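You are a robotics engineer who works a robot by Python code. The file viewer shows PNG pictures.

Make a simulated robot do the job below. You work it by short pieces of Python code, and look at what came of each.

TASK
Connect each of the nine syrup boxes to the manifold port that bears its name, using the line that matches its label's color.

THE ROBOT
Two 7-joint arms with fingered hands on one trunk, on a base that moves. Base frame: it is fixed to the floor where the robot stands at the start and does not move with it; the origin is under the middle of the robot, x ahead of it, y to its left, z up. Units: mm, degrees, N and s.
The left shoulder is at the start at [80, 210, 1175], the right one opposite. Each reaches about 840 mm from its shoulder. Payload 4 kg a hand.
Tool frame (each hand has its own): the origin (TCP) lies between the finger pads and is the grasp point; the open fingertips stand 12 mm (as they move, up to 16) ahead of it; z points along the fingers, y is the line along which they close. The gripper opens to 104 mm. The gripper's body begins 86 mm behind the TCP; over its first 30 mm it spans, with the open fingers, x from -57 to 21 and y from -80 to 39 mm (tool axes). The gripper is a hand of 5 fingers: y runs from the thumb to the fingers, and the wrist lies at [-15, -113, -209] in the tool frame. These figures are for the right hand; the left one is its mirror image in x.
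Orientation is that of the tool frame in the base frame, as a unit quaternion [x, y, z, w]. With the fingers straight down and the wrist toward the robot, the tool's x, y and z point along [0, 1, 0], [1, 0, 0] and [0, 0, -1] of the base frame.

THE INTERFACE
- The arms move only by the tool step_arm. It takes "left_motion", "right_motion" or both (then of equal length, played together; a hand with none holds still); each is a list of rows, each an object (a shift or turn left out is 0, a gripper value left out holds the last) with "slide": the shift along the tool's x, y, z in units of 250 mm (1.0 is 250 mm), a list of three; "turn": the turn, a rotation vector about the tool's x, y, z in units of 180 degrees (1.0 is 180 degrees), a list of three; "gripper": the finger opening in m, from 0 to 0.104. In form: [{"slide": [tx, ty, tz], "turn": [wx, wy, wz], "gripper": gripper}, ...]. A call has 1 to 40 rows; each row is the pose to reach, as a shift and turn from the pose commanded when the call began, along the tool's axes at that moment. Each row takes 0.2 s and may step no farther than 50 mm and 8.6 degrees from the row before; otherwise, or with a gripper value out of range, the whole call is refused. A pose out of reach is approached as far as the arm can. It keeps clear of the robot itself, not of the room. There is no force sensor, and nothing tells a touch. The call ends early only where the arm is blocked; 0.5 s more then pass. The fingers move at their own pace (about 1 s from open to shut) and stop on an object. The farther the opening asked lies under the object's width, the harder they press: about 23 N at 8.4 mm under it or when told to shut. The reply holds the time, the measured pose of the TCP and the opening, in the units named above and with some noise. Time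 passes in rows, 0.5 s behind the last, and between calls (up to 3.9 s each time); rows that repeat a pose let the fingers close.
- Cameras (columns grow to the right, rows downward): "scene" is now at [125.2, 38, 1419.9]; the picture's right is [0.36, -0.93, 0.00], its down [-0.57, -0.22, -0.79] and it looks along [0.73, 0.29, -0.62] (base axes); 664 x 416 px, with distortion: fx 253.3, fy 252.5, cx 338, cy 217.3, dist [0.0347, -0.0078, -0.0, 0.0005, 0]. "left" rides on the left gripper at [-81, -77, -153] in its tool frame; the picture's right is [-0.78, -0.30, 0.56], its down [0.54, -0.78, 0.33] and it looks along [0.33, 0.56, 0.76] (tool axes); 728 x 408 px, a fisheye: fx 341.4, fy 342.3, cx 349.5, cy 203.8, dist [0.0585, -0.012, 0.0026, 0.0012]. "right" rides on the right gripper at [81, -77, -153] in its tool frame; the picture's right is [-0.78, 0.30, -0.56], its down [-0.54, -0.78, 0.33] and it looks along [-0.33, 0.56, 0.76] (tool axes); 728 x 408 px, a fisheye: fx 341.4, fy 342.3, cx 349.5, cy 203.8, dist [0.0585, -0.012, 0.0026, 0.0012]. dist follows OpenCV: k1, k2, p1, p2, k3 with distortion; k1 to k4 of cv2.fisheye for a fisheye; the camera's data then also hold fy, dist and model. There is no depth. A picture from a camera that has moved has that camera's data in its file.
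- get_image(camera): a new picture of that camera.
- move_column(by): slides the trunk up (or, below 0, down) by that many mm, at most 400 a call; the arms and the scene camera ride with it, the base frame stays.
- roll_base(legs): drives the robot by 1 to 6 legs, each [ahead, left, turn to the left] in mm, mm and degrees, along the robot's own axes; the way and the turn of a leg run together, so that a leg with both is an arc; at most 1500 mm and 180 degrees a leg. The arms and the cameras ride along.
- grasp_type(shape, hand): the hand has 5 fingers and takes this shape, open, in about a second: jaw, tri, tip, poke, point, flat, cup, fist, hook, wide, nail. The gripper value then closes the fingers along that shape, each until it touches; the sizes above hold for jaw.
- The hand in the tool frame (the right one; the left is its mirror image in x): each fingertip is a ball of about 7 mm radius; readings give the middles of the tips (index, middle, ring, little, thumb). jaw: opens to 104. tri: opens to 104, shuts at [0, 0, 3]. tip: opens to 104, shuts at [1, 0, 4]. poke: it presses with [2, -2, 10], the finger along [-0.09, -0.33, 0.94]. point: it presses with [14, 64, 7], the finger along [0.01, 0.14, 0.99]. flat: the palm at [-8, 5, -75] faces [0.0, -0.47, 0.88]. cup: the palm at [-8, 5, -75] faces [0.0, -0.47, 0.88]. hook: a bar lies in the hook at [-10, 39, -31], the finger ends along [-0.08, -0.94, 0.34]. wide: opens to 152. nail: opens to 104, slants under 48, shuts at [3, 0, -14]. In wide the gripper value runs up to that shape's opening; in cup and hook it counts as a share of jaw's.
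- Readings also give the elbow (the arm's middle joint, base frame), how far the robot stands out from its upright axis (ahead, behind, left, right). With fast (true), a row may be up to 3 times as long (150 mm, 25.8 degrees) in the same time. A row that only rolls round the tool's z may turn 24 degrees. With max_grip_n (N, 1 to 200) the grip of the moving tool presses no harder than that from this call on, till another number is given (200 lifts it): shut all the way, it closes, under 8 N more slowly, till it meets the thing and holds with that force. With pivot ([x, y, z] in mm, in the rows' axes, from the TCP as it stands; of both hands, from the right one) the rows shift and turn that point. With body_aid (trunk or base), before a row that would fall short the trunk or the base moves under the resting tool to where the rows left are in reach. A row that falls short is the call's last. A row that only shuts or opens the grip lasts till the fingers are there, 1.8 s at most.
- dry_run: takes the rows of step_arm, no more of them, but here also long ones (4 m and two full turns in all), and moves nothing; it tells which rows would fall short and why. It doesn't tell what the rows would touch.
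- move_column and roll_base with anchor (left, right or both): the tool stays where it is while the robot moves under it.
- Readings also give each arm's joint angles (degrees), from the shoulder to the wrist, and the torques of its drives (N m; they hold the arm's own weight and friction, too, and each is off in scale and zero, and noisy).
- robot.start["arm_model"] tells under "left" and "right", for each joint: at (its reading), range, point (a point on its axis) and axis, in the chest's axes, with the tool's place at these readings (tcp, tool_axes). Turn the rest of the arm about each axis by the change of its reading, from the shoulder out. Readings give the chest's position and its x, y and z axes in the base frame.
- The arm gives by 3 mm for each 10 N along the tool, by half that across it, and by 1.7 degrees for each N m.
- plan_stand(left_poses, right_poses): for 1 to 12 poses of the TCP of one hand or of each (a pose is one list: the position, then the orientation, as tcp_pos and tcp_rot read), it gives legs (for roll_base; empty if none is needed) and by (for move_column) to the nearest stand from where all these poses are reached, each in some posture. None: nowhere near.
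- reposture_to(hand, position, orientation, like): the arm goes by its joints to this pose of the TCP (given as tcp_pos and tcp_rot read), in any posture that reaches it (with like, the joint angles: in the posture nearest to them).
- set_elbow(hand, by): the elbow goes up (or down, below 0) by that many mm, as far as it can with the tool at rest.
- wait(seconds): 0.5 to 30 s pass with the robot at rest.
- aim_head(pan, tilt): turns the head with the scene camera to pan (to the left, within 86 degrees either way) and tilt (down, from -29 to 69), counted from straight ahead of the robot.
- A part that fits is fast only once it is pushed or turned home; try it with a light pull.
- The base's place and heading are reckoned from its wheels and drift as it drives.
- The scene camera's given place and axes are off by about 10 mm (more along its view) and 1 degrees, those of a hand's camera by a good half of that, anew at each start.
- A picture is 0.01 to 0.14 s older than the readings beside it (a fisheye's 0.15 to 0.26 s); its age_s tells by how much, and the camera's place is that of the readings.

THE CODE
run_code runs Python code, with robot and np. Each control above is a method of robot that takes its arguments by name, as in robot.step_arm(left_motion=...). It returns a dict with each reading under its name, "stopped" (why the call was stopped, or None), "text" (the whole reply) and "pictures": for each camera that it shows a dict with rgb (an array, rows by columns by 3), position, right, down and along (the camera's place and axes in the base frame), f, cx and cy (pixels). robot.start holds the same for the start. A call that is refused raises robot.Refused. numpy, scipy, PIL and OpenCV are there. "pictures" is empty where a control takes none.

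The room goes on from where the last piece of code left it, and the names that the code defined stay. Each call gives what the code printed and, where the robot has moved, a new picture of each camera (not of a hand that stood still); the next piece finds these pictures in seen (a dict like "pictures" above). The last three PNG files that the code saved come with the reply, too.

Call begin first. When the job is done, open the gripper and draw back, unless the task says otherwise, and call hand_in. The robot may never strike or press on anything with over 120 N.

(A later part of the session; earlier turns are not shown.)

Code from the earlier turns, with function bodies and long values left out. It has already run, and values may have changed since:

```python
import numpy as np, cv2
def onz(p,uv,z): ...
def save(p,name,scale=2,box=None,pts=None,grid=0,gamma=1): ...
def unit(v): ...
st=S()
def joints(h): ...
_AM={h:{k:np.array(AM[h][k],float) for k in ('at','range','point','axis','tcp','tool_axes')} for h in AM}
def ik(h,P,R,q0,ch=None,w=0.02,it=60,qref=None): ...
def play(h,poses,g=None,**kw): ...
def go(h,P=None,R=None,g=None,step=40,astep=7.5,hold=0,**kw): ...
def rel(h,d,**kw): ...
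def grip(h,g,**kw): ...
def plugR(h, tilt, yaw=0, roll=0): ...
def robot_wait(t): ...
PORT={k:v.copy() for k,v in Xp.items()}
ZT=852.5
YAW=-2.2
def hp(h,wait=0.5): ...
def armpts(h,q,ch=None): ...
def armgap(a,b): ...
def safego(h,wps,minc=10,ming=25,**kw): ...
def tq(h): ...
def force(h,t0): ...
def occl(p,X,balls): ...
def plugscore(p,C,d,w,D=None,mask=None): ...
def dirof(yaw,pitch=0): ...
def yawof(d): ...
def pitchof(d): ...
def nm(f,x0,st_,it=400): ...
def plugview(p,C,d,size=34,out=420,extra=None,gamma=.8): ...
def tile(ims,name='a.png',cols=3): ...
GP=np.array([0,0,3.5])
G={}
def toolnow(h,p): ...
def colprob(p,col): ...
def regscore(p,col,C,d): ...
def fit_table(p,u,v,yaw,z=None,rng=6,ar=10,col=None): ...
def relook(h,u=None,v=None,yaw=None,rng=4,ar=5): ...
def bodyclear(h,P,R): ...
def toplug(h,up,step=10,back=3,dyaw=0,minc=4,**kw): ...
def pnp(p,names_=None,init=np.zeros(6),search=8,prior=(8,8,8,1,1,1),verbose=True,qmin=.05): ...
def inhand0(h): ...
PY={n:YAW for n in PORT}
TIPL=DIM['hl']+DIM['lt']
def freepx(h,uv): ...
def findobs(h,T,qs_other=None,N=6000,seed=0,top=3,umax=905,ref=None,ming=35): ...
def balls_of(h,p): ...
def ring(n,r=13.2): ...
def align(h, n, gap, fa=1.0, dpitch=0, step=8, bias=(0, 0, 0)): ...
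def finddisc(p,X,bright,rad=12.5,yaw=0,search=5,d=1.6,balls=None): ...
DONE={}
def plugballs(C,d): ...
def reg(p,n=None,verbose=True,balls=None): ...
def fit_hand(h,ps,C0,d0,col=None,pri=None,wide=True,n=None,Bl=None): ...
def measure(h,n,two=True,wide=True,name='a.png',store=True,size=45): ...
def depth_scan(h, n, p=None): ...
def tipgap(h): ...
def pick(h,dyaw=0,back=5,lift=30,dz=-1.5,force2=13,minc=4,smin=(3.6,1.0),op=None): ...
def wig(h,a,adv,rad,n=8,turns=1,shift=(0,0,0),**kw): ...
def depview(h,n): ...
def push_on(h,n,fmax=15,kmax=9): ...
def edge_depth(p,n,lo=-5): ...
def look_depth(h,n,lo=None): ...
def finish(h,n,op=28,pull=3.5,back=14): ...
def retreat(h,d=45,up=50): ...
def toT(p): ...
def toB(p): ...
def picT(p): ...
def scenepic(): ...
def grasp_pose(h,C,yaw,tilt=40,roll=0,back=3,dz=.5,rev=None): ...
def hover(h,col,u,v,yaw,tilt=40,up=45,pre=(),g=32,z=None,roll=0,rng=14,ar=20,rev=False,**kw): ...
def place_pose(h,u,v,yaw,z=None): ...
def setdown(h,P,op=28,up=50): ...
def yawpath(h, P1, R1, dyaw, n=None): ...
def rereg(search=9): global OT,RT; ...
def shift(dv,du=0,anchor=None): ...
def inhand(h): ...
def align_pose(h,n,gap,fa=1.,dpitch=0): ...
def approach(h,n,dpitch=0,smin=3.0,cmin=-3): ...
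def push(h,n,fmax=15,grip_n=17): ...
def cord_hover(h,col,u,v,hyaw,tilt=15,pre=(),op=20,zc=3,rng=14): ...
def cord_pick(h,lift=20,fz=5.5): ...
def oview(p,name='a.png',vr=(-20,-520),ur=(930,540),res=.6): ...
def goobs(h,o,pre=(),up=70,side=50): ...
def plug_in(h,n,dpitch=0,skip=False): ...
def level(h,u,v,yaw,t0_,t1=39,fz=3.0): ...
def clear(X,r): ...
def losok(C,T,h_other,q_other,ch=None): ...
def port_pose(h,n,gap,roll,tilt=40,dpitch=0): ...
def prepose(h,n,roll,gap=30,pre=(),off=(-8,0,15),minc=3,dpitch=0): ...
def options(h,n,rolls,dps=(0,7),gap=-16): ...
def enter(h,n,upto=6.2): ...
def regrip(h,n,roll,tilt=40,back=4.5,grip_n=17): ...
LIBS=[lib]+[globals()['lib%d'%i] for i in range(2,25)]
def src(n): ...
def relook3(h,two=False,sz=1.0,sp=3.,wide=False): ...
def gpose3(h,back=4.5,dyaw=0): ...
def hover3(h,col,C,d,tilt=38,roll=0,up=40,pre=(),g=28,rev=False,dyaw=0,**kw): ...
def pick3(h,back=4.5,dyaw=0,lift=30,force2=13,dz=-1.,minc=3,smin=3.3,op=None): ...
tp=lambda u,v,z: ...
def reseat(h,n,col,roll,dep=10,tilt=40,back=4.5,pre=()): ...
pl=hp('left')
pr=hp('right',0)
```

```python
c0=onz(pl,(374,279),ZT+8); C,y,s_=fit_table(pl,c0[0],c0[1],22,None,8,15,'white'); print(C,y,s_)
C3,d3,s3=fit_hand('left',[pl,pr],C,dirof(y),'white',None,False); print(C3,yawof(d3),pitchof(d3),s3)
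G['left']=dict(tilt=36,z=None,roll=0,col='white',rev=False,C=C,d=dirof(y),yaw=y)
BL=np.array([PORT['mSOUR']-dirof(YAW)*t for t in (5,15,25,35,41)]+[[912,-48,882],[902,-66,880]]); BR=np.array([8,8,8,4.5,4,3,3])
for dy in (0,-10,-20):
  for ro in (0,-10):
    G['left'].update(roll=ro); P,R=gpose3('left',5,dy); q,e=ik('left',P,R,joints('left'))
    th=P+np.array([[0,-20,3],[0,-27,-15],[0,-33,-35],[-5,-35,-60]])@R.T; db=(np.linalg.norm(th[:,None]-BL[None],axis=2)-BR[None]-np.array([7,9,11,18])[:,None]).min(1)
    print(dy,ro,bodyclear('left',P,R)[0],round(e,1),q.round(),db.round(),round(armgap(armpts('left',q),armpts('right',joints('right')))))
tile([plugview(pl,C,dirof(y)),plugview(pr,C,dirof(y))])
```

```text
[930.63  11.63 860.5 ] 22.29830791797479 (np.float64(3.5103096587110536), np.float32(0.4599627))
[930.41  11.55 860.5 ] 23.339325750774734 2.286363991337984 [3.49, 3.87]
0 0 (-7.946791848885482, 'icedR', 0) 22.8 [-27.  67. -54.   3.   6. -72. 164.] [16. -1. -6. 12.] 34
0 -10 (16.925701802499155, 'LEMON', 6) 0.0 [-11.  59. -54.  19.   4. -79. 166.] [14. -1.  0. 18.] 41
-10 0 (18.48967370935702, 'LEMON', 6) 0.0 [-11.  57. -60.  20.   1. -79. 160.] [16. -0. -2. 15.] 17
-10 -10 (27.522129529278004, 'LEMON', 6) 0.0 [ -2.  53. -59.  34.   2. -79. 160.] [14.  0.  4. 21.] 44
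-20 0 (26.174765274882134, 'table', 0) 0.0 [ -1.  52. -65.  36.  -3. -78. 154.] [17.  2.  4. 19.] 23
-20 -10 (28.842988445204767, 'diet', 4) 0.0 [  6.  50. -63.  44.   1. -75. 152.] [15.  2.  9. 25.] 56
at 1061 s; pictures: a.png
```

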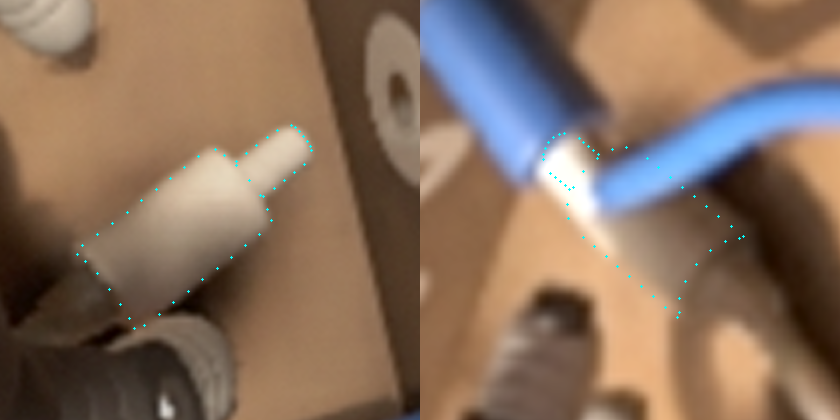

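```python
lib27='''
def offs(h):
    g=G[h]; f=np.array(st.r[h+'_fingertips']); M=(f[0]+f[4])/2; yv=unit(f[0]-f[4]); n=unit(np.cross(g['dt'],yv)); n=n if n[2]>0 else -n
    return dict(out=round(float((g['Ct']-M)@n),1),back=round(float((g['Ct']-M)@g['dt']),1),skew=round(float(np.degrees(np.arcsin(g['dt']@yv))),1),gap=round(float(tipgap(h)),1),mid=f[1,2])
def push(h,n,fmax=15,grip_n=16):
    g=G[h]; a=dirof(PY[n]); ev=np.cross([0,0,1],a); e=g['e']; d=g['dw']; lat=d-a*(d@a); big=np.linalg.norm(lat)>.06
    rel(h,a*(-e[0]-1.5)-ev*e[1]*.7-np.array([0,0,e[2]*.7])-lat*2); robot_wait(.5); g['t0']=tq(h)
    wig(h,a,5,.7,n=6); F=force(h,g['t0']); dd=look_depth(h,n); print('enter',F,dd)
    if dd[0]<3.3 and F@a<4:
        lt=F-a*(F@a); wig(h,a,2.5,1.0,n=6,shift=-np.clip(lt*.35,-1,1)); F=force(h,g['t0']); dd=look_depth(h,n); print('enter2',F,dd)
    if dd[0]<2.2: print('missed the hole'); tile([depview(h,n)]); return False
    if big:
        lever=(g['Ct']+g['dt']*TIPL-GP)@g['dt']-2; P,R=st.cmd[h]
        play(h,[(P+(lat*lever+a*1.5)*k/5,R) for k in range(1,6)]); g['dt0']=g['dt']
        piv=g['Ct']-g['dt']*((g['Ct']-GP)@g['dt']); s_=(g['Ct']-piv)@g['dt']; g['dt']=R.T@a; g['Ct']=piv+s_*g['dt']
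        F=force(h,g['t0']); dd=look_depth(h,n); print('straight',F,dd)
    if dd[0]<5 and F@a<4: wig(h,a,2,1.0,n=6)
    grip(h,0,max_grip_n=grip_n)
    return push_on(h,n,fmax)
'''
exec(lib27); LIBS.append(lib27)
P,R=st.cmd['left']
hover3('left','white',C,dirof(y),tilt=36,roll=-4,up=38,g=26,dyaw=-14,pre=[(P+[0,0,18],R)],minc=5,step=12,astep=5)
G['left']['d']=dirof(G['left']['yaw']); G['left']['C'][2]=ZT+8
print(pick3('left',back=4,dyaw=-14,lift=14,smin=2.5,dz=-1,force2=9),offs('left'))
```

```text
grasp clearance ((26.247659104612012, 'LEMON', 6), np.float64(0.06645010828883184))
left clear (22, 'diet', 11) gap 62 ikerr 0.0 marg 18 q [  0.  55. -62.  40.   1. -85. 154.] OK
plug [930.8   10.84 860.48] 21.0 -0.4 [4.34]
plug [930.62  11.96 860.47] 20.6 -0.3 [4.43]
plug [930.76  12.29 860.42] 20.8 -0.9 [4.16]
F [ 1.   -0.79 -3.03] err [ 1.38  0.04 -0.32]
tip gaps 27.3 26.8 26.8
in hand [-3.48 -0.38  6.36] [-0.76  0.18  0.62] [4.34] 26.8
behind centre 4.4 pitch -4.0
True {'out': 0.1, 'back': 3.9, 'skew': 13.4, 'gap': 26.8, 'mid': np.float64(-55.2)}
at 1070 s; pictures: scene, left, a.png
```

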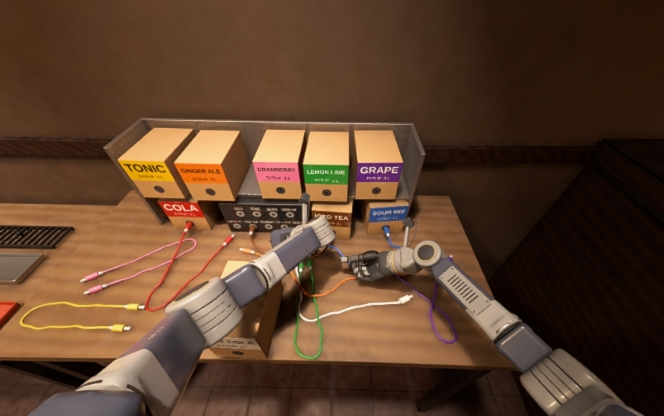

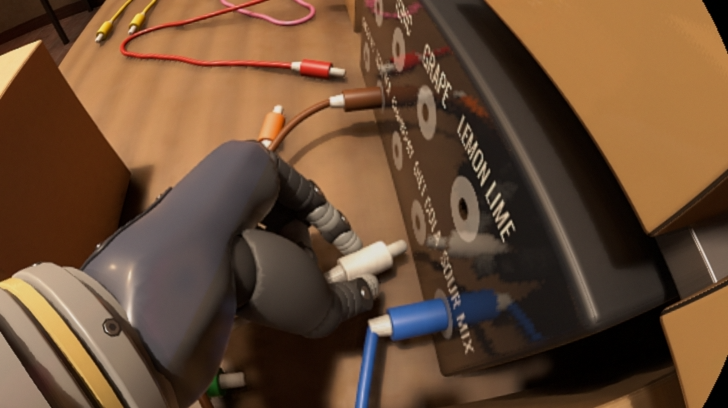

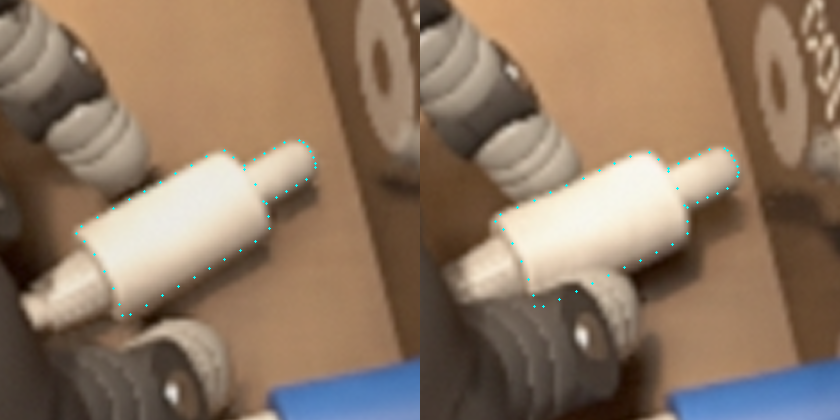

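```python
P1,R1=place_pose('left',930,27,-3); print(bodyclear('left',P1,R1))
go('left',P1+[0,0,10],R1,step=6,astep=4); setdown('left',P1,op=30,up=22)
g=G['left']; g.update(C=np.array([930,27,ZT+8]),d=dirof(-3),yaw=-3,roll=0,tilt=37)
tile(relook3('left',wide=True)); print(bodyclear('left',*gpose3('left')))
```

```text
((-2.0500862497544787, 'diet', 4), np.float64(0.008053860795570685))
plug [930.97  28.07 860.48] 20.6 -0.7 [3.92]
((9.2049497090469, 'LEMON', 6), np.float64(43.01134336353408))
at 1078 s; pictures: scene, left, a.png
```

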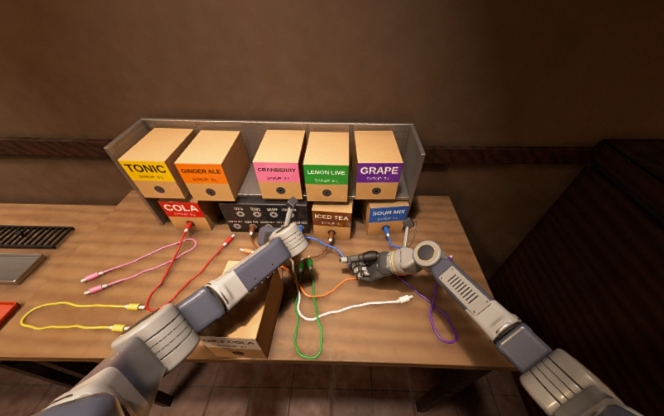

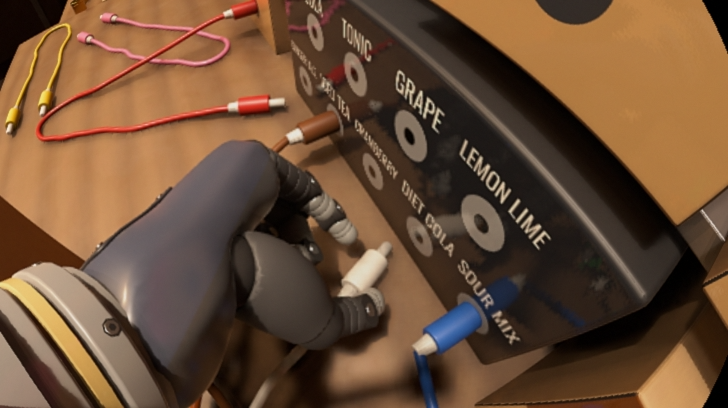

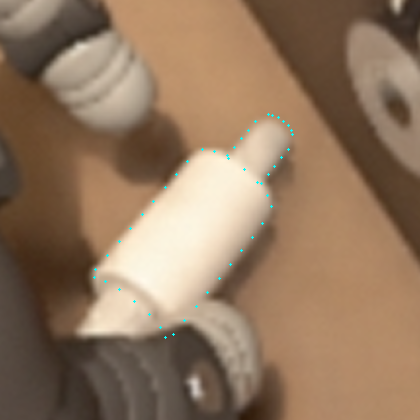

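```python
g=G['left']; g['d']=dirof(g['yaw'])
for tl in (37,40):
 for dy in (0,-4,-8):
  for ro in (0,-4,-8):
    g.update(roll=ro,tilt=tl); P,R=gpose3('left',4,dy); q,e=ik('left',P,R,joints('left'))
    if e<1: print(tl,dy,ro,bodyclear('left',P,R)[0],round(e,1),q.round(),round(armgap(armpts('left',q),armpts('right',joints('right')))))
print(_AM['left']['range'].T, {k:v for k,v in st.r.items() if 'stand' in k or 'out' in k or 'base' in k})
```

```text
37 0 -4 (12.822905844580056, 'LEMON', 6) 0.1 [-13.  60. -55.  12.   2. -78. 165.] 33
37 0 -8 (21.59197312954725, 'LEMON', 6) 0.0 [ -8.  57. -55.  21.   2. -79. 165.] 42
37 -4 0 (13.599649379711536, 'LEMON', 6) 0.1 [-13.  59. -57.  13.   0. -78. 162.] 22
37 -4 -4 (18.26631310557567, 'LEMON', 6) 0.0 [ -8.  57. -57.  21.   0. -79. 162.] 32
37 -4 -8 (26.344936220262028, 'LEMON', 6) 0.2 [ -4.  55. -57.  28.   1. -79. 163.] 43
37 -8 0 (19.93331333545609, 'LEMON', 6) 0.0 [ -8.  56. -60.  22.  -1. -79. 160.] 22
37 -8 -4 (23.968856760127522, 'LEMON', 6) 0.1 [ -4.  54. -59.  28.  -1. -79. 160.] 34
37 -8 -8 (30.90214497987231, 'LEMON', 6) 0.0 [ -1.  53. -59.  33.  -0. -78. 160.] 45
40 0 -4 (21.016829152872987, 'LEMON', 6) 0.1 [-13.  58. -56.  14.  -0. -78. 168.] 22
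40 0 -8 (28.30588423262214, 'LEMON', 6) 0.0 [ -8.  56. -56.  22.  -0. -79. 169.] 31
40 -4 0 (22.788541225716358, 'LEMON', 6) 0.1 [-13.  57. -58.  15.  -2. -78. 166.] 12
40 -4 -4 (26.8150439198671, 'LEMON', 6) 0.0 [ -8.  55. -58.  23.  -2. -79. 166.] 22
40 -4 -8 (29.909888921512902, 'table', 0) 0.2 [ -4.  54. -58.  29.  -1. -79. 166.] 33
40 -8 0 (24.475021719907886, 'table', 0) 0.0 [ -8.  55. -61.  24.  -4. -79. 163.] 13
40 -8 -4 (27.307556513697023, 'table', 0) 0.2 [ -4.  53. -60.  30.  -3. -79. 163.] 25
40 -8 -8 (29.79584539994437, 'table', 0) 0.1 [ -1.  52. -60.  34.  -3. -78. 163.] 36
[[-107.  -66. -147.    2. -164. -115. -172.]
 [ 107.  124.  147.  147.  164.  115.  172.]] {'stands out': [690.0, 270.0, 375.0, 424.0]}
at 1078 s; pictures: none, as the robot has not moved
```

```python
g.update(roll=-5,tilt=36.5)
P,R=gpose3('left',4,-3)
print(safego('left',[(st.cmd['left'][0]+[0,0,6],None),(P+[0,0,28],R)],g=27,step=8,astep=4,minc=3,ming=20))
relook3('left',wide=False); g['d']=dirof(g['yaw'])
print(pick3('left',back=4,dyaw=-3,lift=20,smin=2.5,dz=-1,force2=9),offs('left'))
```

```text
left clear (7, 'diet', 11) gap 58 ikerr 0.1 marg 11 q [ -5.  57. -58.  29.   2. -85. 161.] OK
True
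plug [931.    26.45 860.42] 18.7 -0.7 [4.04]
plug [930.76  28.25 860.36] 18.6 -0.6 [3.85]
plug [930.74  26.59 860.33] 19.0 -1.1 [3.78]
F [ 0.24 -0.22 -2.51] err [-0.34 -0.12 -0.19]
tip gaps 25.9 26.8 26.8
in hand [-3.   -1.87  5.82] [-0.77  0.04  0.63] [4.18] 26.8
behind centre 3.7 pitch -2.9
True {'out': -0.2, 'back': 3.4, 'skew': 5.2, 'gap': 26.8, 'mid': np.float64(-55.3)}
at 1088 s; pictures: scene, left, a.png
```

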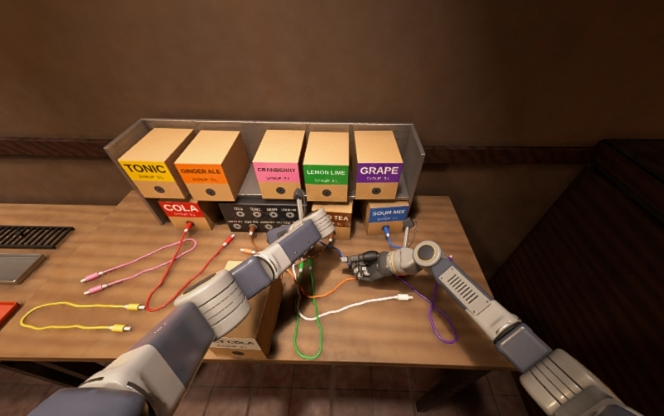

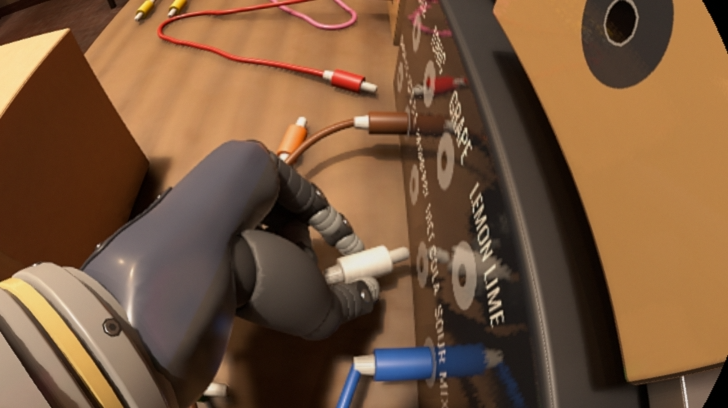

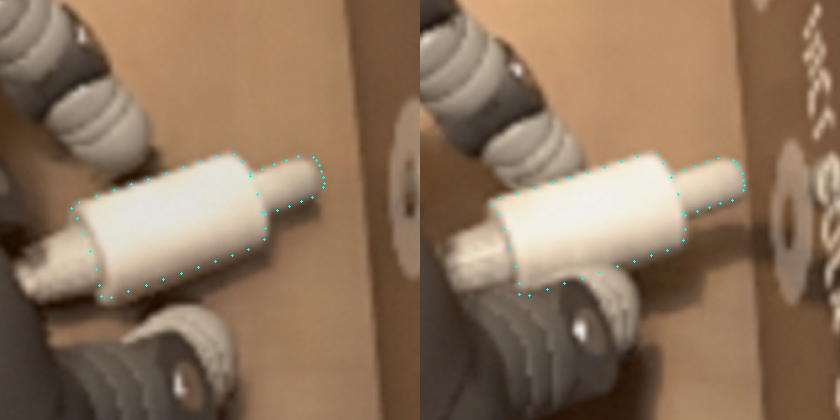

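```python
prepose('left','mDIET',-20,gap=12,off=(-1,0,1))
print(plug_in('left','mDIET')); print(DONE)
```

```text
final [ 17.  49. -60.  52.   5. -64. 143.] 0.0 (26.082247137584204, 'manif', 0)
left clear (4, 'diet', 11) gap 64 ikerr 0.0 marg 15 q [ 21.  44. -62.  61.   3. -68. 143.] OK
 reg left 9 seen [-1.6 -1.6  1.9 -0.1  0.  -0.2]; reg right 10 seen [ 1.1  0.1 -1.2 -0.1  0.  -0. ];
tip-port [-12.     1.94   7.28] yaw/pitch 4.0 14.0 score [4.21, 4.2] Ct [-3.95 -1.61  6.05] dt [-0.91  0.02  0.42] w 13.0
left clear (13, 'table', 0) gap 131 ikerr 0.0 marg 34 q [ 16.  53. -59.  51.  18. -75. 129.] OK
final clearance -11 ('CRAN', 6) reach True
Traceback (most recent call last):
  File "code160", line 2, in <module>
    print(plug_in('left','mDIET')); print(DONE)
          ~~~~~~~^^^^^^^^^^^^^^^^
  File "code94", line 3, in plug_in
    if not skip: approach(h,n,dpitch)
                 ~~~~~~~~^^^^^^^^^^^^
RuntimeError: clearance
at 1095 s; pictures: scene, left, a.png
```

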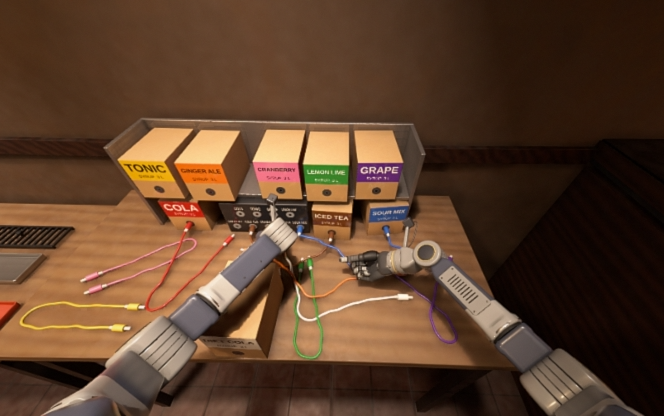

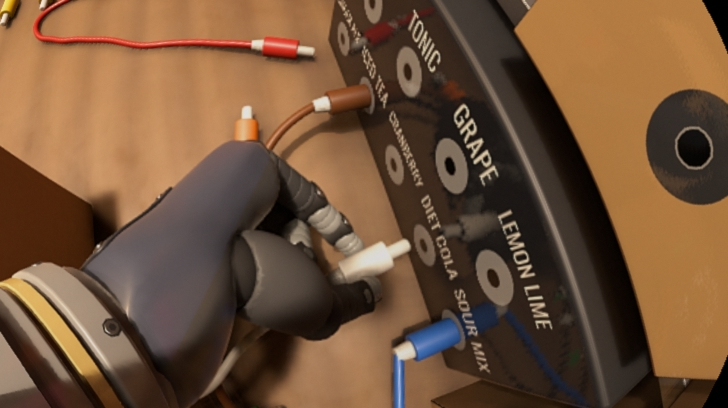

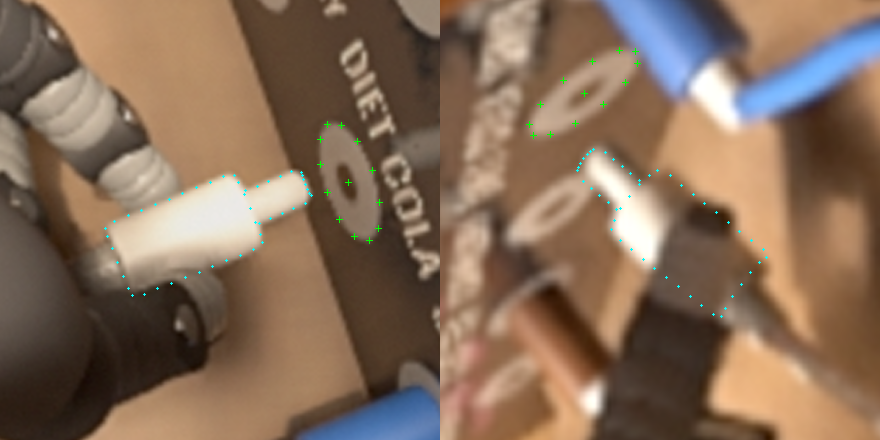

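```python
print(approach('left','mDIET',6), offs('left'))
```

```text
reg left 9 seen [-1.6 -1.6  1.7 -0.1  0.  -0.2]; reg right 11 seen [ 1.1  0.1 -1.2 -0.1  0.  -0. ];
tip-port [-11.91   3.63   6.8 ] yaw/pitch 8.4 11.1 score [4.32, 4.44] Ct [-4.43 -2.3   5.63] dt [-0.9   0.11  0.43] w 12.9
left clear (9, 'table', 0) gap 132 ikerr 0.0 marg 35 q [ 23.  47. -63.  59.  11. -67. 131.] OK
final clearance 21 ('CRAN', 6) reach True
 reg left 9 seen [-0.   0.   0.5 -0.  -0.1 -0.1]; reg right 11 seen [ 1.1  0.1 -1.1 -0.1  0.  -0. ];
tip-port [-12.88   0.43   1.93] yaw/pitch 0.6 11.4 score [3.93, 3.79] Ct [-4.25 -2.09  5.74] dt [-0.93  0.09  0.35] w 14.5
left clear (10, 'table', 0) gap 150 ikerr 0.0 marg 45 q [ 20.  50. -61.  55.  16. -70. 126.] OK
final clearance 2 ('CRAN', 6) reach True
 reg left 9 seen [-0.6 -0.8  0.7 -0.1  0.  -0.2]; reg right 10 seen [ 1.1  0.1 -1.2 -0.   0.  -0. ];
tip-port [-11.97   1.29   1.85] yaw/pitch 4.2 10.7 score [3.93, 3.9] Ct [-4.32 -2.42  6.  ] dt [-0.96  0.12  0.25] w 13.7
left clear (10, 'table', 0) gap 157 ikerr 0.0 marg 44 q [ 18.  54. -59.  49.  22. -71. 118.] OK
final clearance -13 ('CRAN', 6) reach True
Traceback (most recent call last):
  File "code161", line 1, in <module>
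    print(approach('left','mDIET',6), offs('left'))
          ~~~~~~~~^^^^^^^^^^^^^^^^^^
RuntimeError: clearance
at 1110 s; pictures: scene, left, a.png
```

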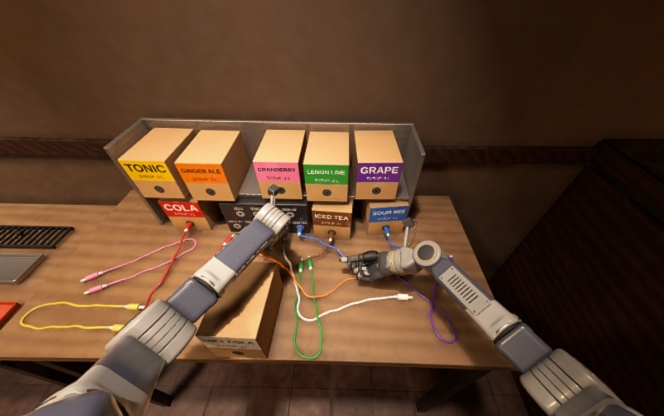

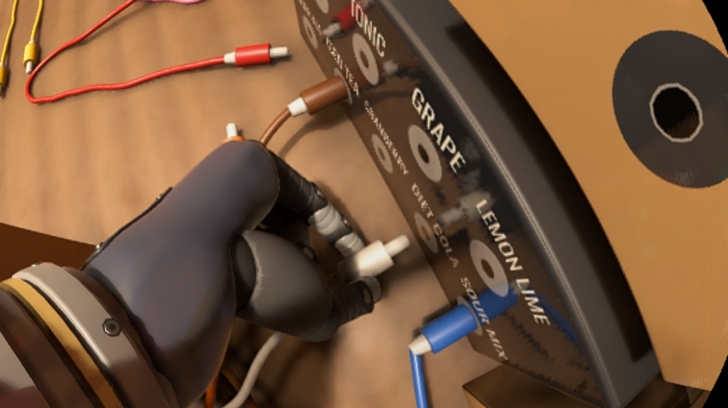

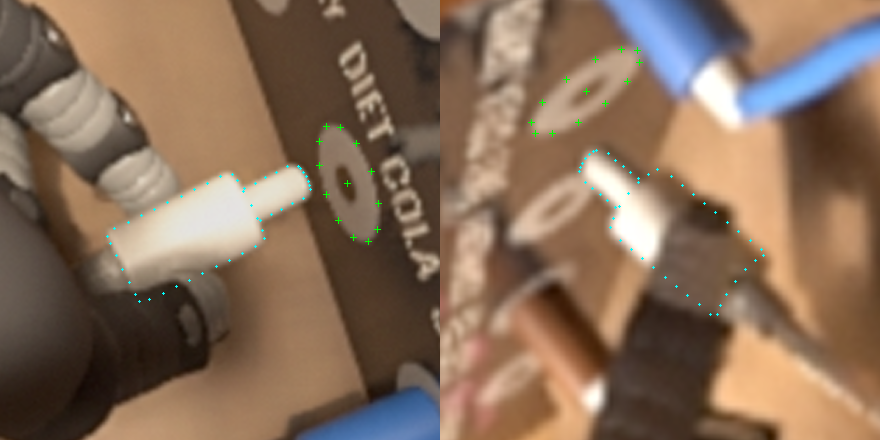

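```python
print(offs('left'))
P,R=st.cmd['left']; piv=P+R@GP+[5,0,0]
for tl in (40,43,46):
    R2=plugR('left',tl,-6,-18); P2=piv-R2@GP; print(tl,bodyclear('left',P2,R2)[0])
R2=plugR('left',43,-6,-18); P2=piv-R2@GP
print(safego('left',[(P2,R2)],step=4,astep=4,minc=3))
g=G['left']; dw=g['dw']; g['dt']=R2.T@dw; g['Ct']=GP+g['dt']*4.5+[0,-2,0]
measure('left','mDIET'); print(offs('left'))
```

```text
{'out': 1.4, 'back': 4.4, 'skew': 8.6, 'gap': 27.4, 'mid': np.float64(-55.3)}
40 (5.546796804600035, 'diet', 4)
43 (-2.707144480665569, 'diet', 4)
46 (-10.685855888775826, 'diet', 4)
left clear (-3, 'diet', 11) gap 112 ikerr 0.0 marg 26 q [ 21.  43. -64.  60.  -1. -66. 146.] OK
NOT MOVED
False
 reg left 9 seen [-0.7 -1.   0.6 -0.1  0.1 -0.2]; reg right 11 seen [ 1.2  0.1 -1.3 -0.   0.  -0. ];
tip-port [-11.9    1.04   1.88] yaw/pitch 4.5 10.8 score [3.8, 3.93] Ct [-4.33 -2.62  6.29] dt [-0.96  0.12  0.25] w 13.0
{'out': 1.8, 'back': 4.5, 'skew': 8.8, 'gap': 27.4, 'mid': np.float64(-55.3)}
at 1116 s; pictures: scene, a.png
```

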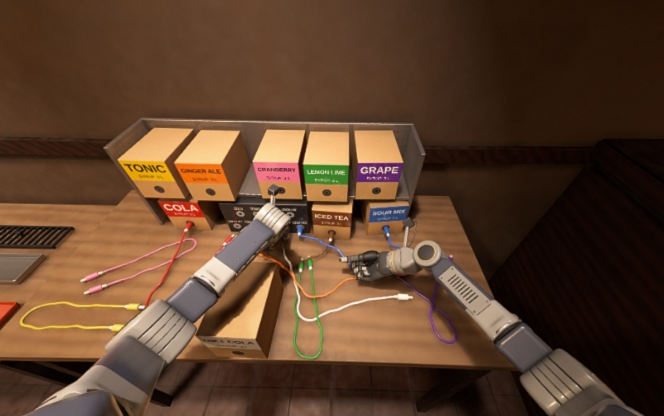

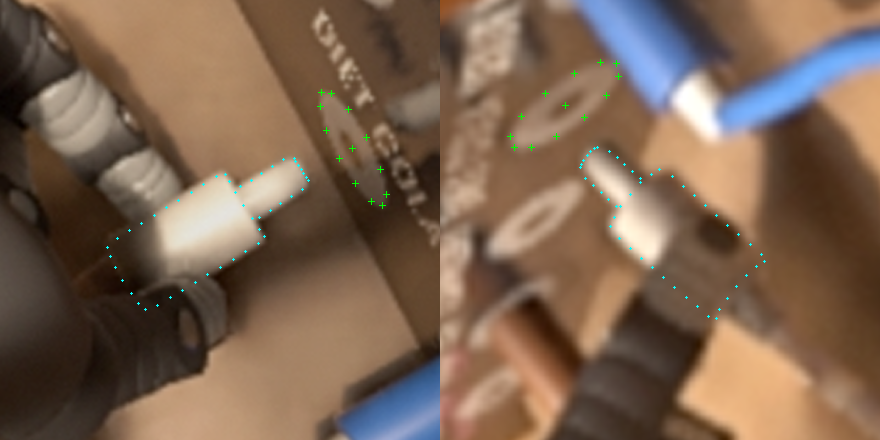

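```python
R2=plugR('left',35,4,-5); C_=np.array([930,26,ZT+9.]); P2=C_-dirof(10)*4.5-R2@GP
print(safego('left',[(P2+[0,0,9],R2)],step=4,astep=4,minc=3,ming=20))
setdown('left',P2,op=30,up=22)
g=G['left']; g.update(C=np.array([930,27,ZT+8]),d=dirof(16),yaw=16,roll=-4,tilt=37,rev=False)
tile(relook3('left',wide=True)); print(bodyclear('left',*gpose3('left',4,-2)))
```

```text
left clear (7, 'table', 0) gap 57 ikerr 0.0 marg 21 q [  5.  52. -64.  42.   0. -79. 151.] OK
True
plug [928.5   21.6  860.46] 14.2 -0.7 [3.74]
((26.332942083093663, 'LEMON', 6), np.float64(0.2344805132092291))
at 1128 s; pictures: scene, left, a.png
```

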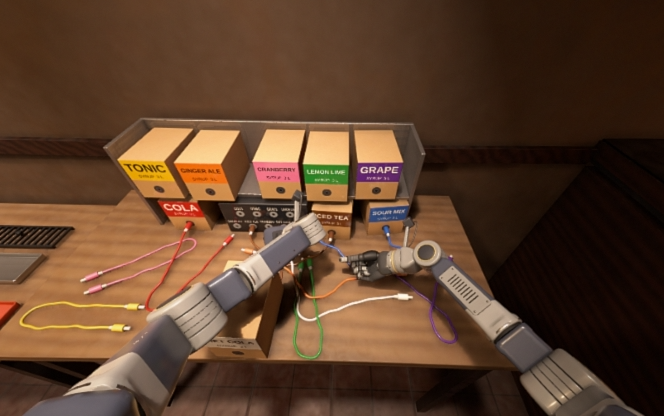

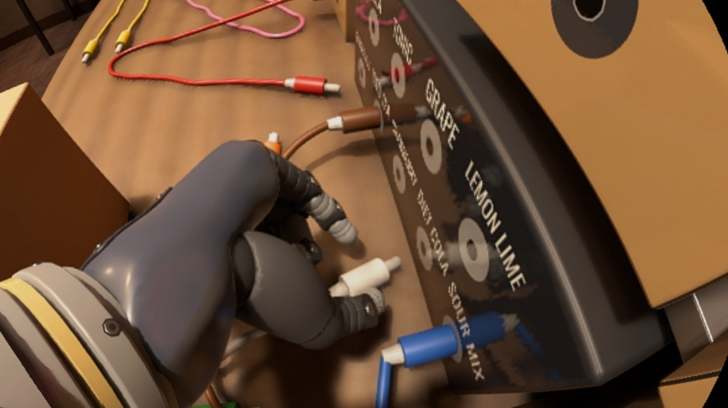

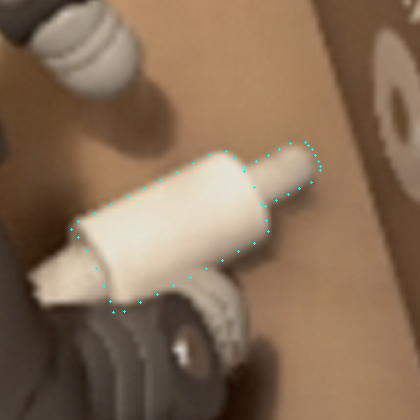

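```python
g=G['left']; g['d']=dirof(g['yaw']); g.update(roll=-2,tilt=37.5)
print(pick3('left',back=4.5,dyaw=0,lift=18,smin=2.5,dz=-1,force2=12.5,op=27),offs('left'))
prepose('left','mDIET',-12,gap=9,off=(-.5,0,0))
measure('left','mDIET'); print(offs('left'))
```

```text
plug [929.88  23.19 860.42] 12.9 -0.6 [3.82]
plug [928.62  22.26 860.37] 13.5 -1.4 [3.98]
F [ 1.11 -0.09 -2.8 ] err [0.6  0.05 1.16]
tip gaps 26.1 27.2 26.5
in hand [-4.58  0.35  5.61] [-0.73  0.06  0.68] [4.13] 26.5
behind centre 4.8 pitch -5.9
True {'out': -2.4, 'back': 4.4, 'skew': 4.0, 'gap': 26.5, 'mid': np.float64(-57.4)}
final [ 15.  49. -68.  51.  -2. -66. 152.] 0.0 (15.030565228859913, 'diet', 4)
left clear (-8, 'diet', 11) gap 45 ikerr 0.0 marg 13 q [ 20.  45. -70.  59.  -5. -69. 152.] OK
NOT MOVED
Traceback (most recent call last):
  File "code164", line 3, in <module>
    prepose('left','mDIET',-12,gap=9,off=(-.5,0,0))
    ~~~~~~~^^^^^^^^^^^^^^^^^^^^^^^^^^^^^^^^^^^^^^^^
RuntimeError: not moved
at 1136 s; pictures: scene, left, a.png
```

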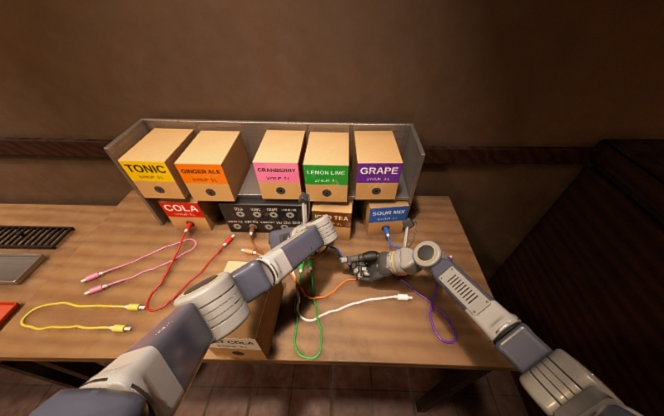

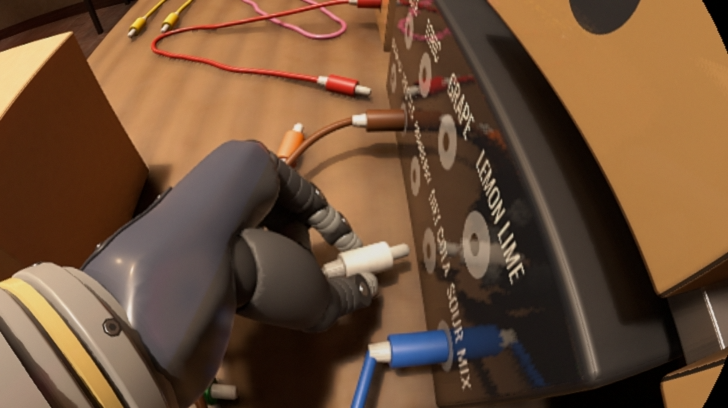

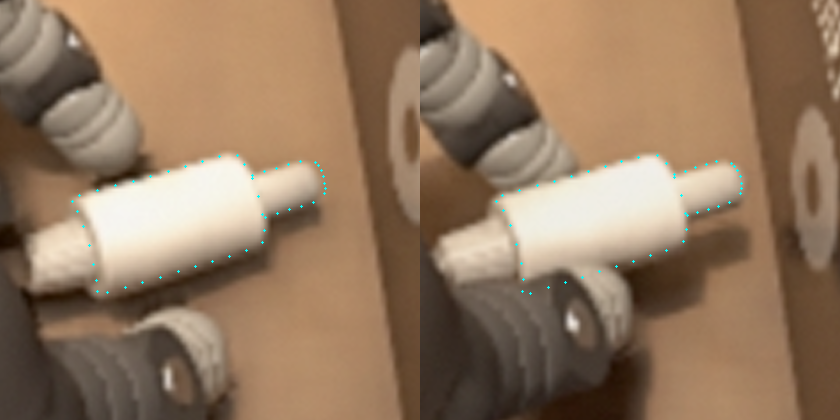

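```python
prepose('left','mDIET',-14,gap=8,off=(-.5,0,0),dpitch=-5,minc=0)
measure('left','mDIET',size=36); print(offs('left'))
```

```text
final [ 14.  51. -64.  49.   4. -68. 145.] 0.1 (26.897831178555066, 'manif', 0)
left clear (9, 'diet', 11) gap 50 ikerr 0.0 marg 15 q [ 18.  47. -66.  57.   2. -71. 146.] OK
 reg left 10 seen [-0.   0.2 -0.8 -0.1  0.1 -0.1]; reg right 10 seen [ 1.   0.1 -1.1 -0.1  0.  -0. ];
tip-port [-8.38  0.82  4.7 ] yaw/pitch 1.5 5.4 score [4.46, 4.28] Ct [-4.72  0.09  5.65] dt [-0.84  0.04  0.54] w 6.1
{'out': -1.6, 'back': 4.9, 'skew': 2.5, 'gap': 26.5, 'mid': np.float64(-57.4)}
at 1139 s; pictures: scene, left, a.png
```

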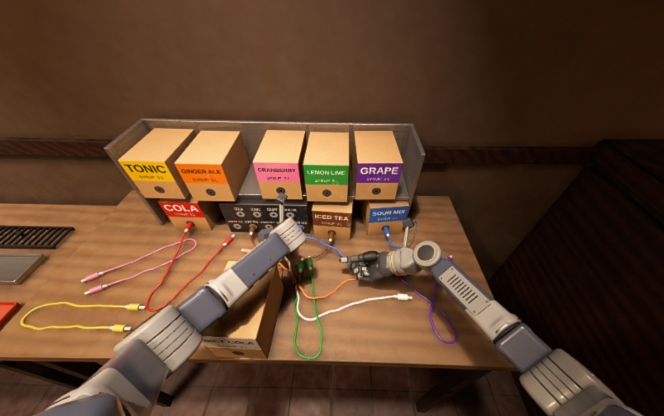

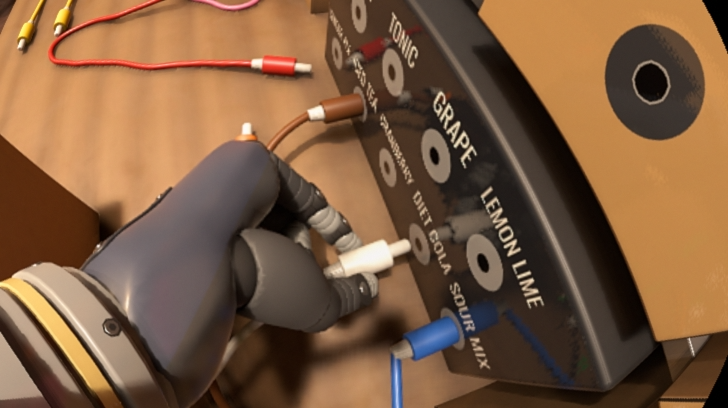

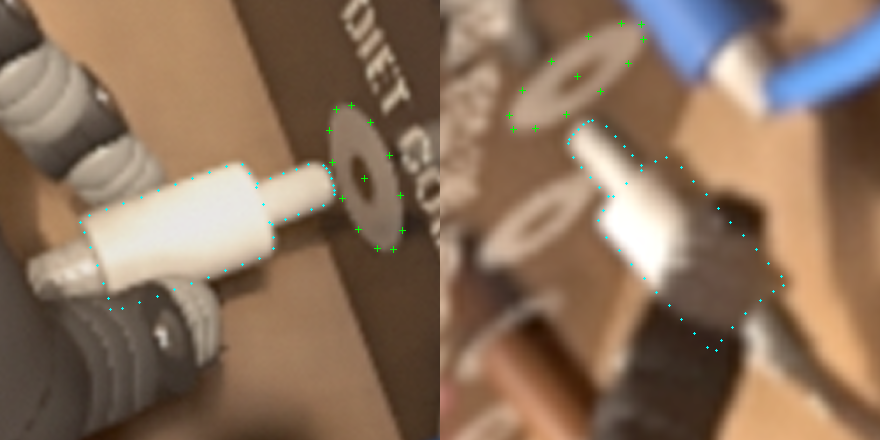

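```python
go('left',*align_pose('left','mDIET',3.5,0.),step=6); measure('left','mDIET',wide=False,size=36); print(offs('left'))
print(plug_in('left','mDIET',skip=True)); print(DONE)
```

```text
reg left 10 seen [-1.  -0.7  0.9 -0.   0.1 -0.1]; reg right 11 seen [ 1.   0.1 -1.2 -0.1  0.  -0. ];
tip-port [-4.03  0.12  0.37] yaw/pitch 1.8 8.6 score [4.41, 4.27] Ct [-4.66  0.13  5.84] dt [-0.87  0.03  0.49] w 5.6
{'out': -1.1, 'back': 5.0, 'skew': 1.8, 'gap': 26.5, 'mid': np.float64(-58.3)}
enter [ 2.25 -0.44  0.18] (0.4, 12.0, 2.4)
enter2 [ 6.16 -1.36  0.59] (1.2, 12.7, 3.7)
missed the hole
False
{'COLA': 'red', 'mICED': 'brown', 'ICED': 'brown', 'SOUR': 'blue', 'mSOUR': 'blue'}
at 1150 s; pictures: scene, left, a.png
```

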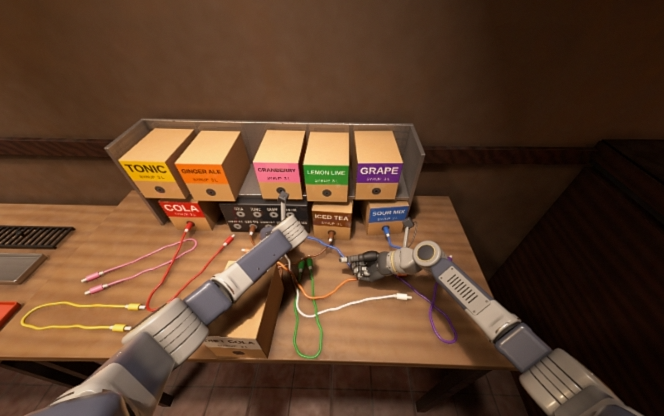

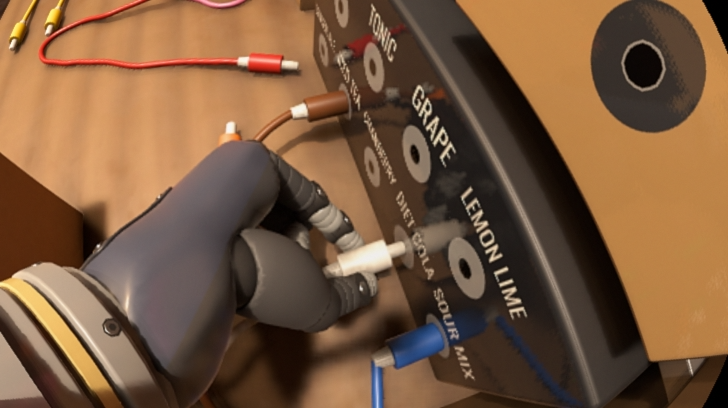

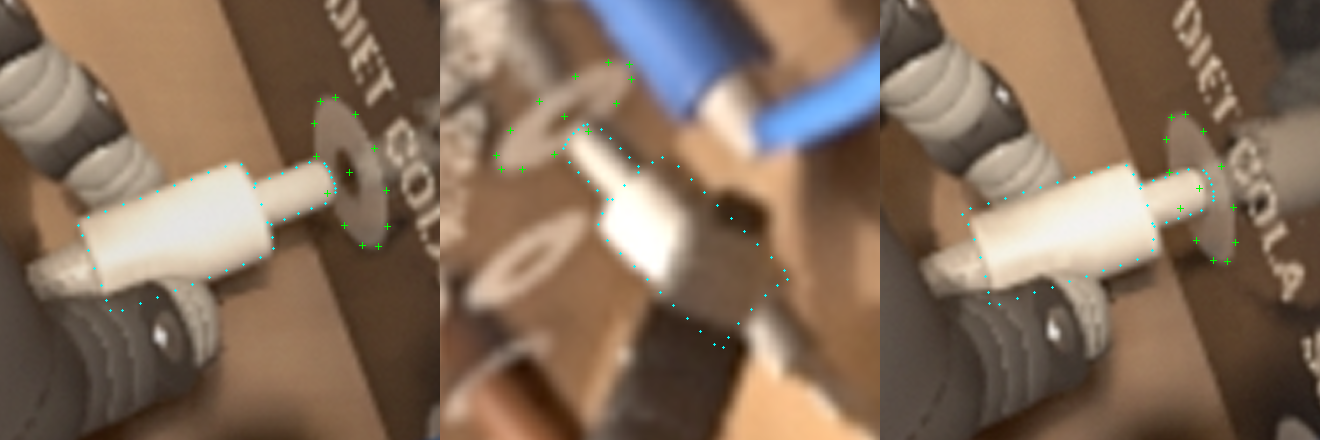

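```python
lib28='''
def straighten(h,n,rounds=2):
    g=G[h]; a=dirof(PY[n])
    for it in range(rounds):
        measure(h,n,wide=False,size=36); d=g['dw']; lat=d-a*(d@a); F=force(h,g['t0'])
        if np.hypot(*g['e'][1:])>2.2: print('tip off the hole'); return False
        lever=(g['Ct']+g['dt']*TIPL-GP)@g['dt']; P,R=st.cmd[h]; ev=np.cross([0,0,1],a); ez=np.array([0,0,1.]); adv=np.clip((4.5-F@a)/2,-1,2)
        play(h,[(P+(lat*lever*1.05+a*(adv+.5))*k/8+.5*(np.cos(k*np.pi/2)*ev+np.sin(k*np.pi/2)*ez)*(k<8),R) for k in range(1,9)])
        piv=g['Ct']-g['dt']*((g['Ct']-GP)@g['dt']); s_=(g['Ct']-piv)@g['dt']; g['dt']=R.T@a; g['Ct']=piv+s_*g['dt']
        F=force(h,g['t0']); dd=look_depth(h,n); print('straight',F,dd)
        if dd[0]>=3: break
    tile(g['ims']+[depview(h,n)]); return dd[0]>=3
'''
exec(lib28); LIBS.append(lib28)
print(straighten('left','mDIET',1), offs('left'))
```

```text
reg left 10 seen [-1.  -1.   0.7 -0.3  0.  -0.1]; reg right 11 seen [ 1.   0.  -1.2 -0.1  0.  -0. ];
tip-port [3.1  0.13 1.74] yaw/pitch 0.9 10.4 score [4.42, 4.16] Ct [-4.68  0.17  5.17] dt [-0.88  0.01  0.47] w 6.4
straight [3.54 1.02 1.57] (3.9, 15.3, 3.6)
True {'out': -0.7, 'back': 3.9, 'skew': 4.5, 'gap': 25.5, 'mid': np.float64(-59.6)}
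at 1153 s; pictures: scene, left, a.png
```

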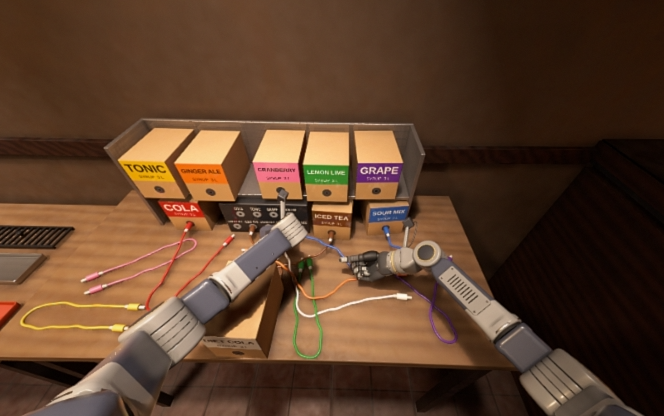

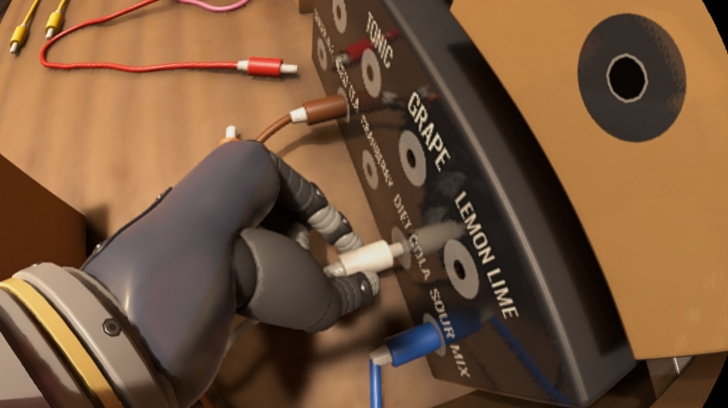

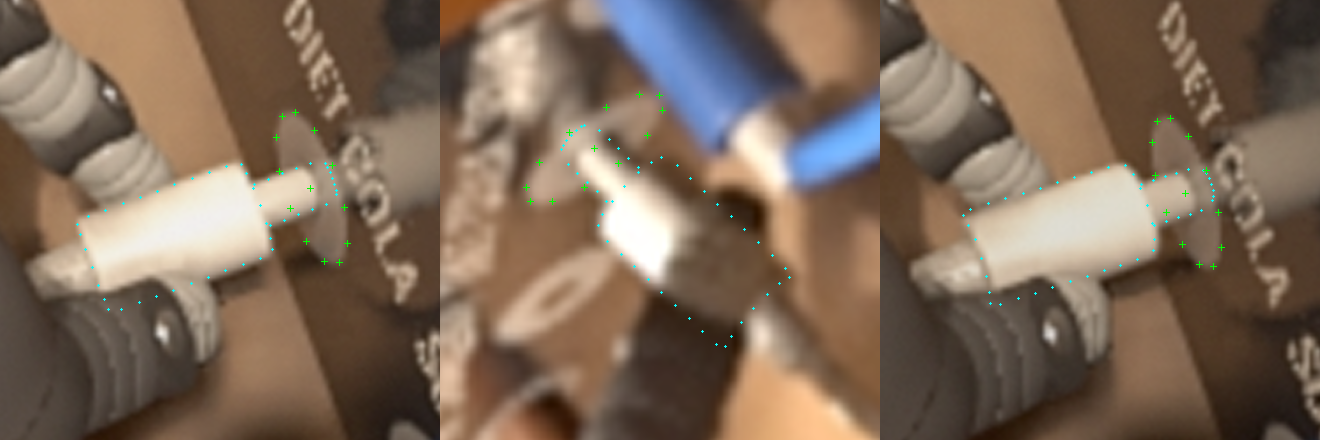

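```python
g=G['left']; a=dirof(PY['mDIET'])
wig('left',a,3,1.2); print(force('left',g['t0']),look_depth('left','mDIET'))
grip('left',0,max_grip_n=16)
ok=push_on('left','mDIET'); print(ok)
```

```text
[4.18 0.2  0.92] (6.7, 16.6, 6.7)
0 [ 5.76 -0.25  1.76] (7.5, 16.4, 8.5) 24.4
1 [10.02 -1.06  1.94] (8.5, 15.4, 10.4) 24.3
2 [ 8.61 -0.71  1.01] (11.2, 43.3, 12.1) 23.4
3 [ 9.87 -0.01  1.38] (13.2, 24.8, 14.7) 23.4
True
at 1166 s; pictures: scene, left, a.png
```

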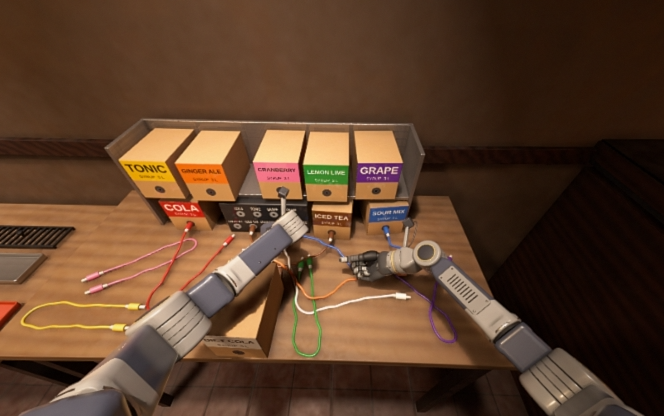

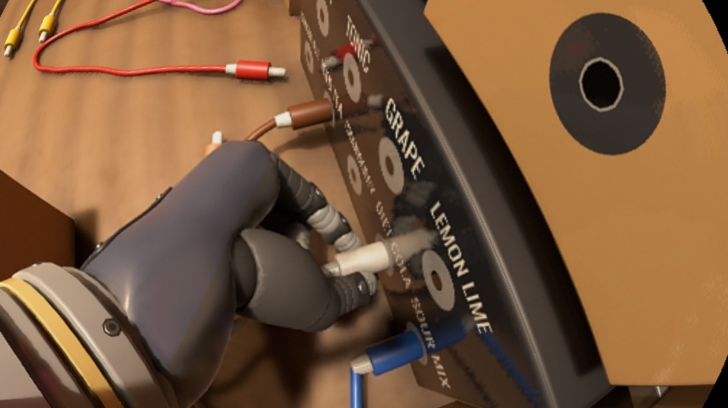

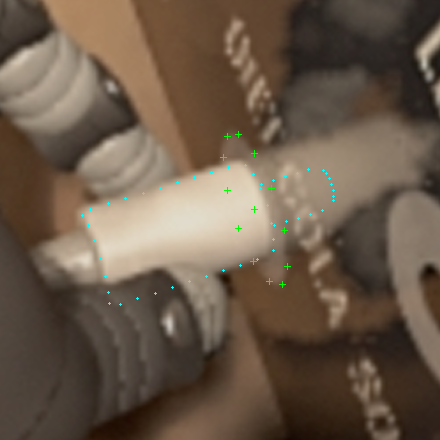

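```python
print(finish('left','mDIET',back=8)); g=G['left']; p=g['pd']
print('mSOUR depth',edge_depth(p,'mSOUR',2),'mICED',edge_depth(p,'mICED',2))
tile([depview('left','mDIET')]+[plugview(p,PORT[n]-dirof(YAW)*14,dirof(YAW),size=36,out=440,extra=ring(n)) for n in ('mSOUR','mICED')])
P,R=st.cmd['left']
print(safego('left',[(P+[-10,0,30],R),(P+[-25,0,90],R)],minc=0,step=15)); print(DONE)
P,R=st.cmd['right']; print(safego('right',[(P+[-20,-120,120],R)]))
p=scenepic(); oview(p,'b.png',vr=(450,-560),ur=(1000,540),res=.75)
```

```text
pull [-7.61  1.77  2.38] depth (13.2, 27.4, 11.3)
free depth (13.0, 32.2, 2.6)
True
mSOUR depth (13.0, 23.3) mICED (13.0, 14.1)
left clear (21, 'manif', 0) gap 116 ikerr 0.2 marg 28 q [ 22.  52. -64.  73.   6. -86. 140.] OK
True
{'COLA': 'red', 'mICED': 'brown', 'ICED': 'brown', 'SOUR': 'blue', 'mSOUR': 'blue', 'mDIET': 'white'}
right clear (45, 'table', 2) gap 165 ikerr 0.0 marg 44 q [ 60.  50. -72.  81.  98. -71.  87.] OK
True
at 1176 s; pictures: scene, right, left, a.png, b.png
```

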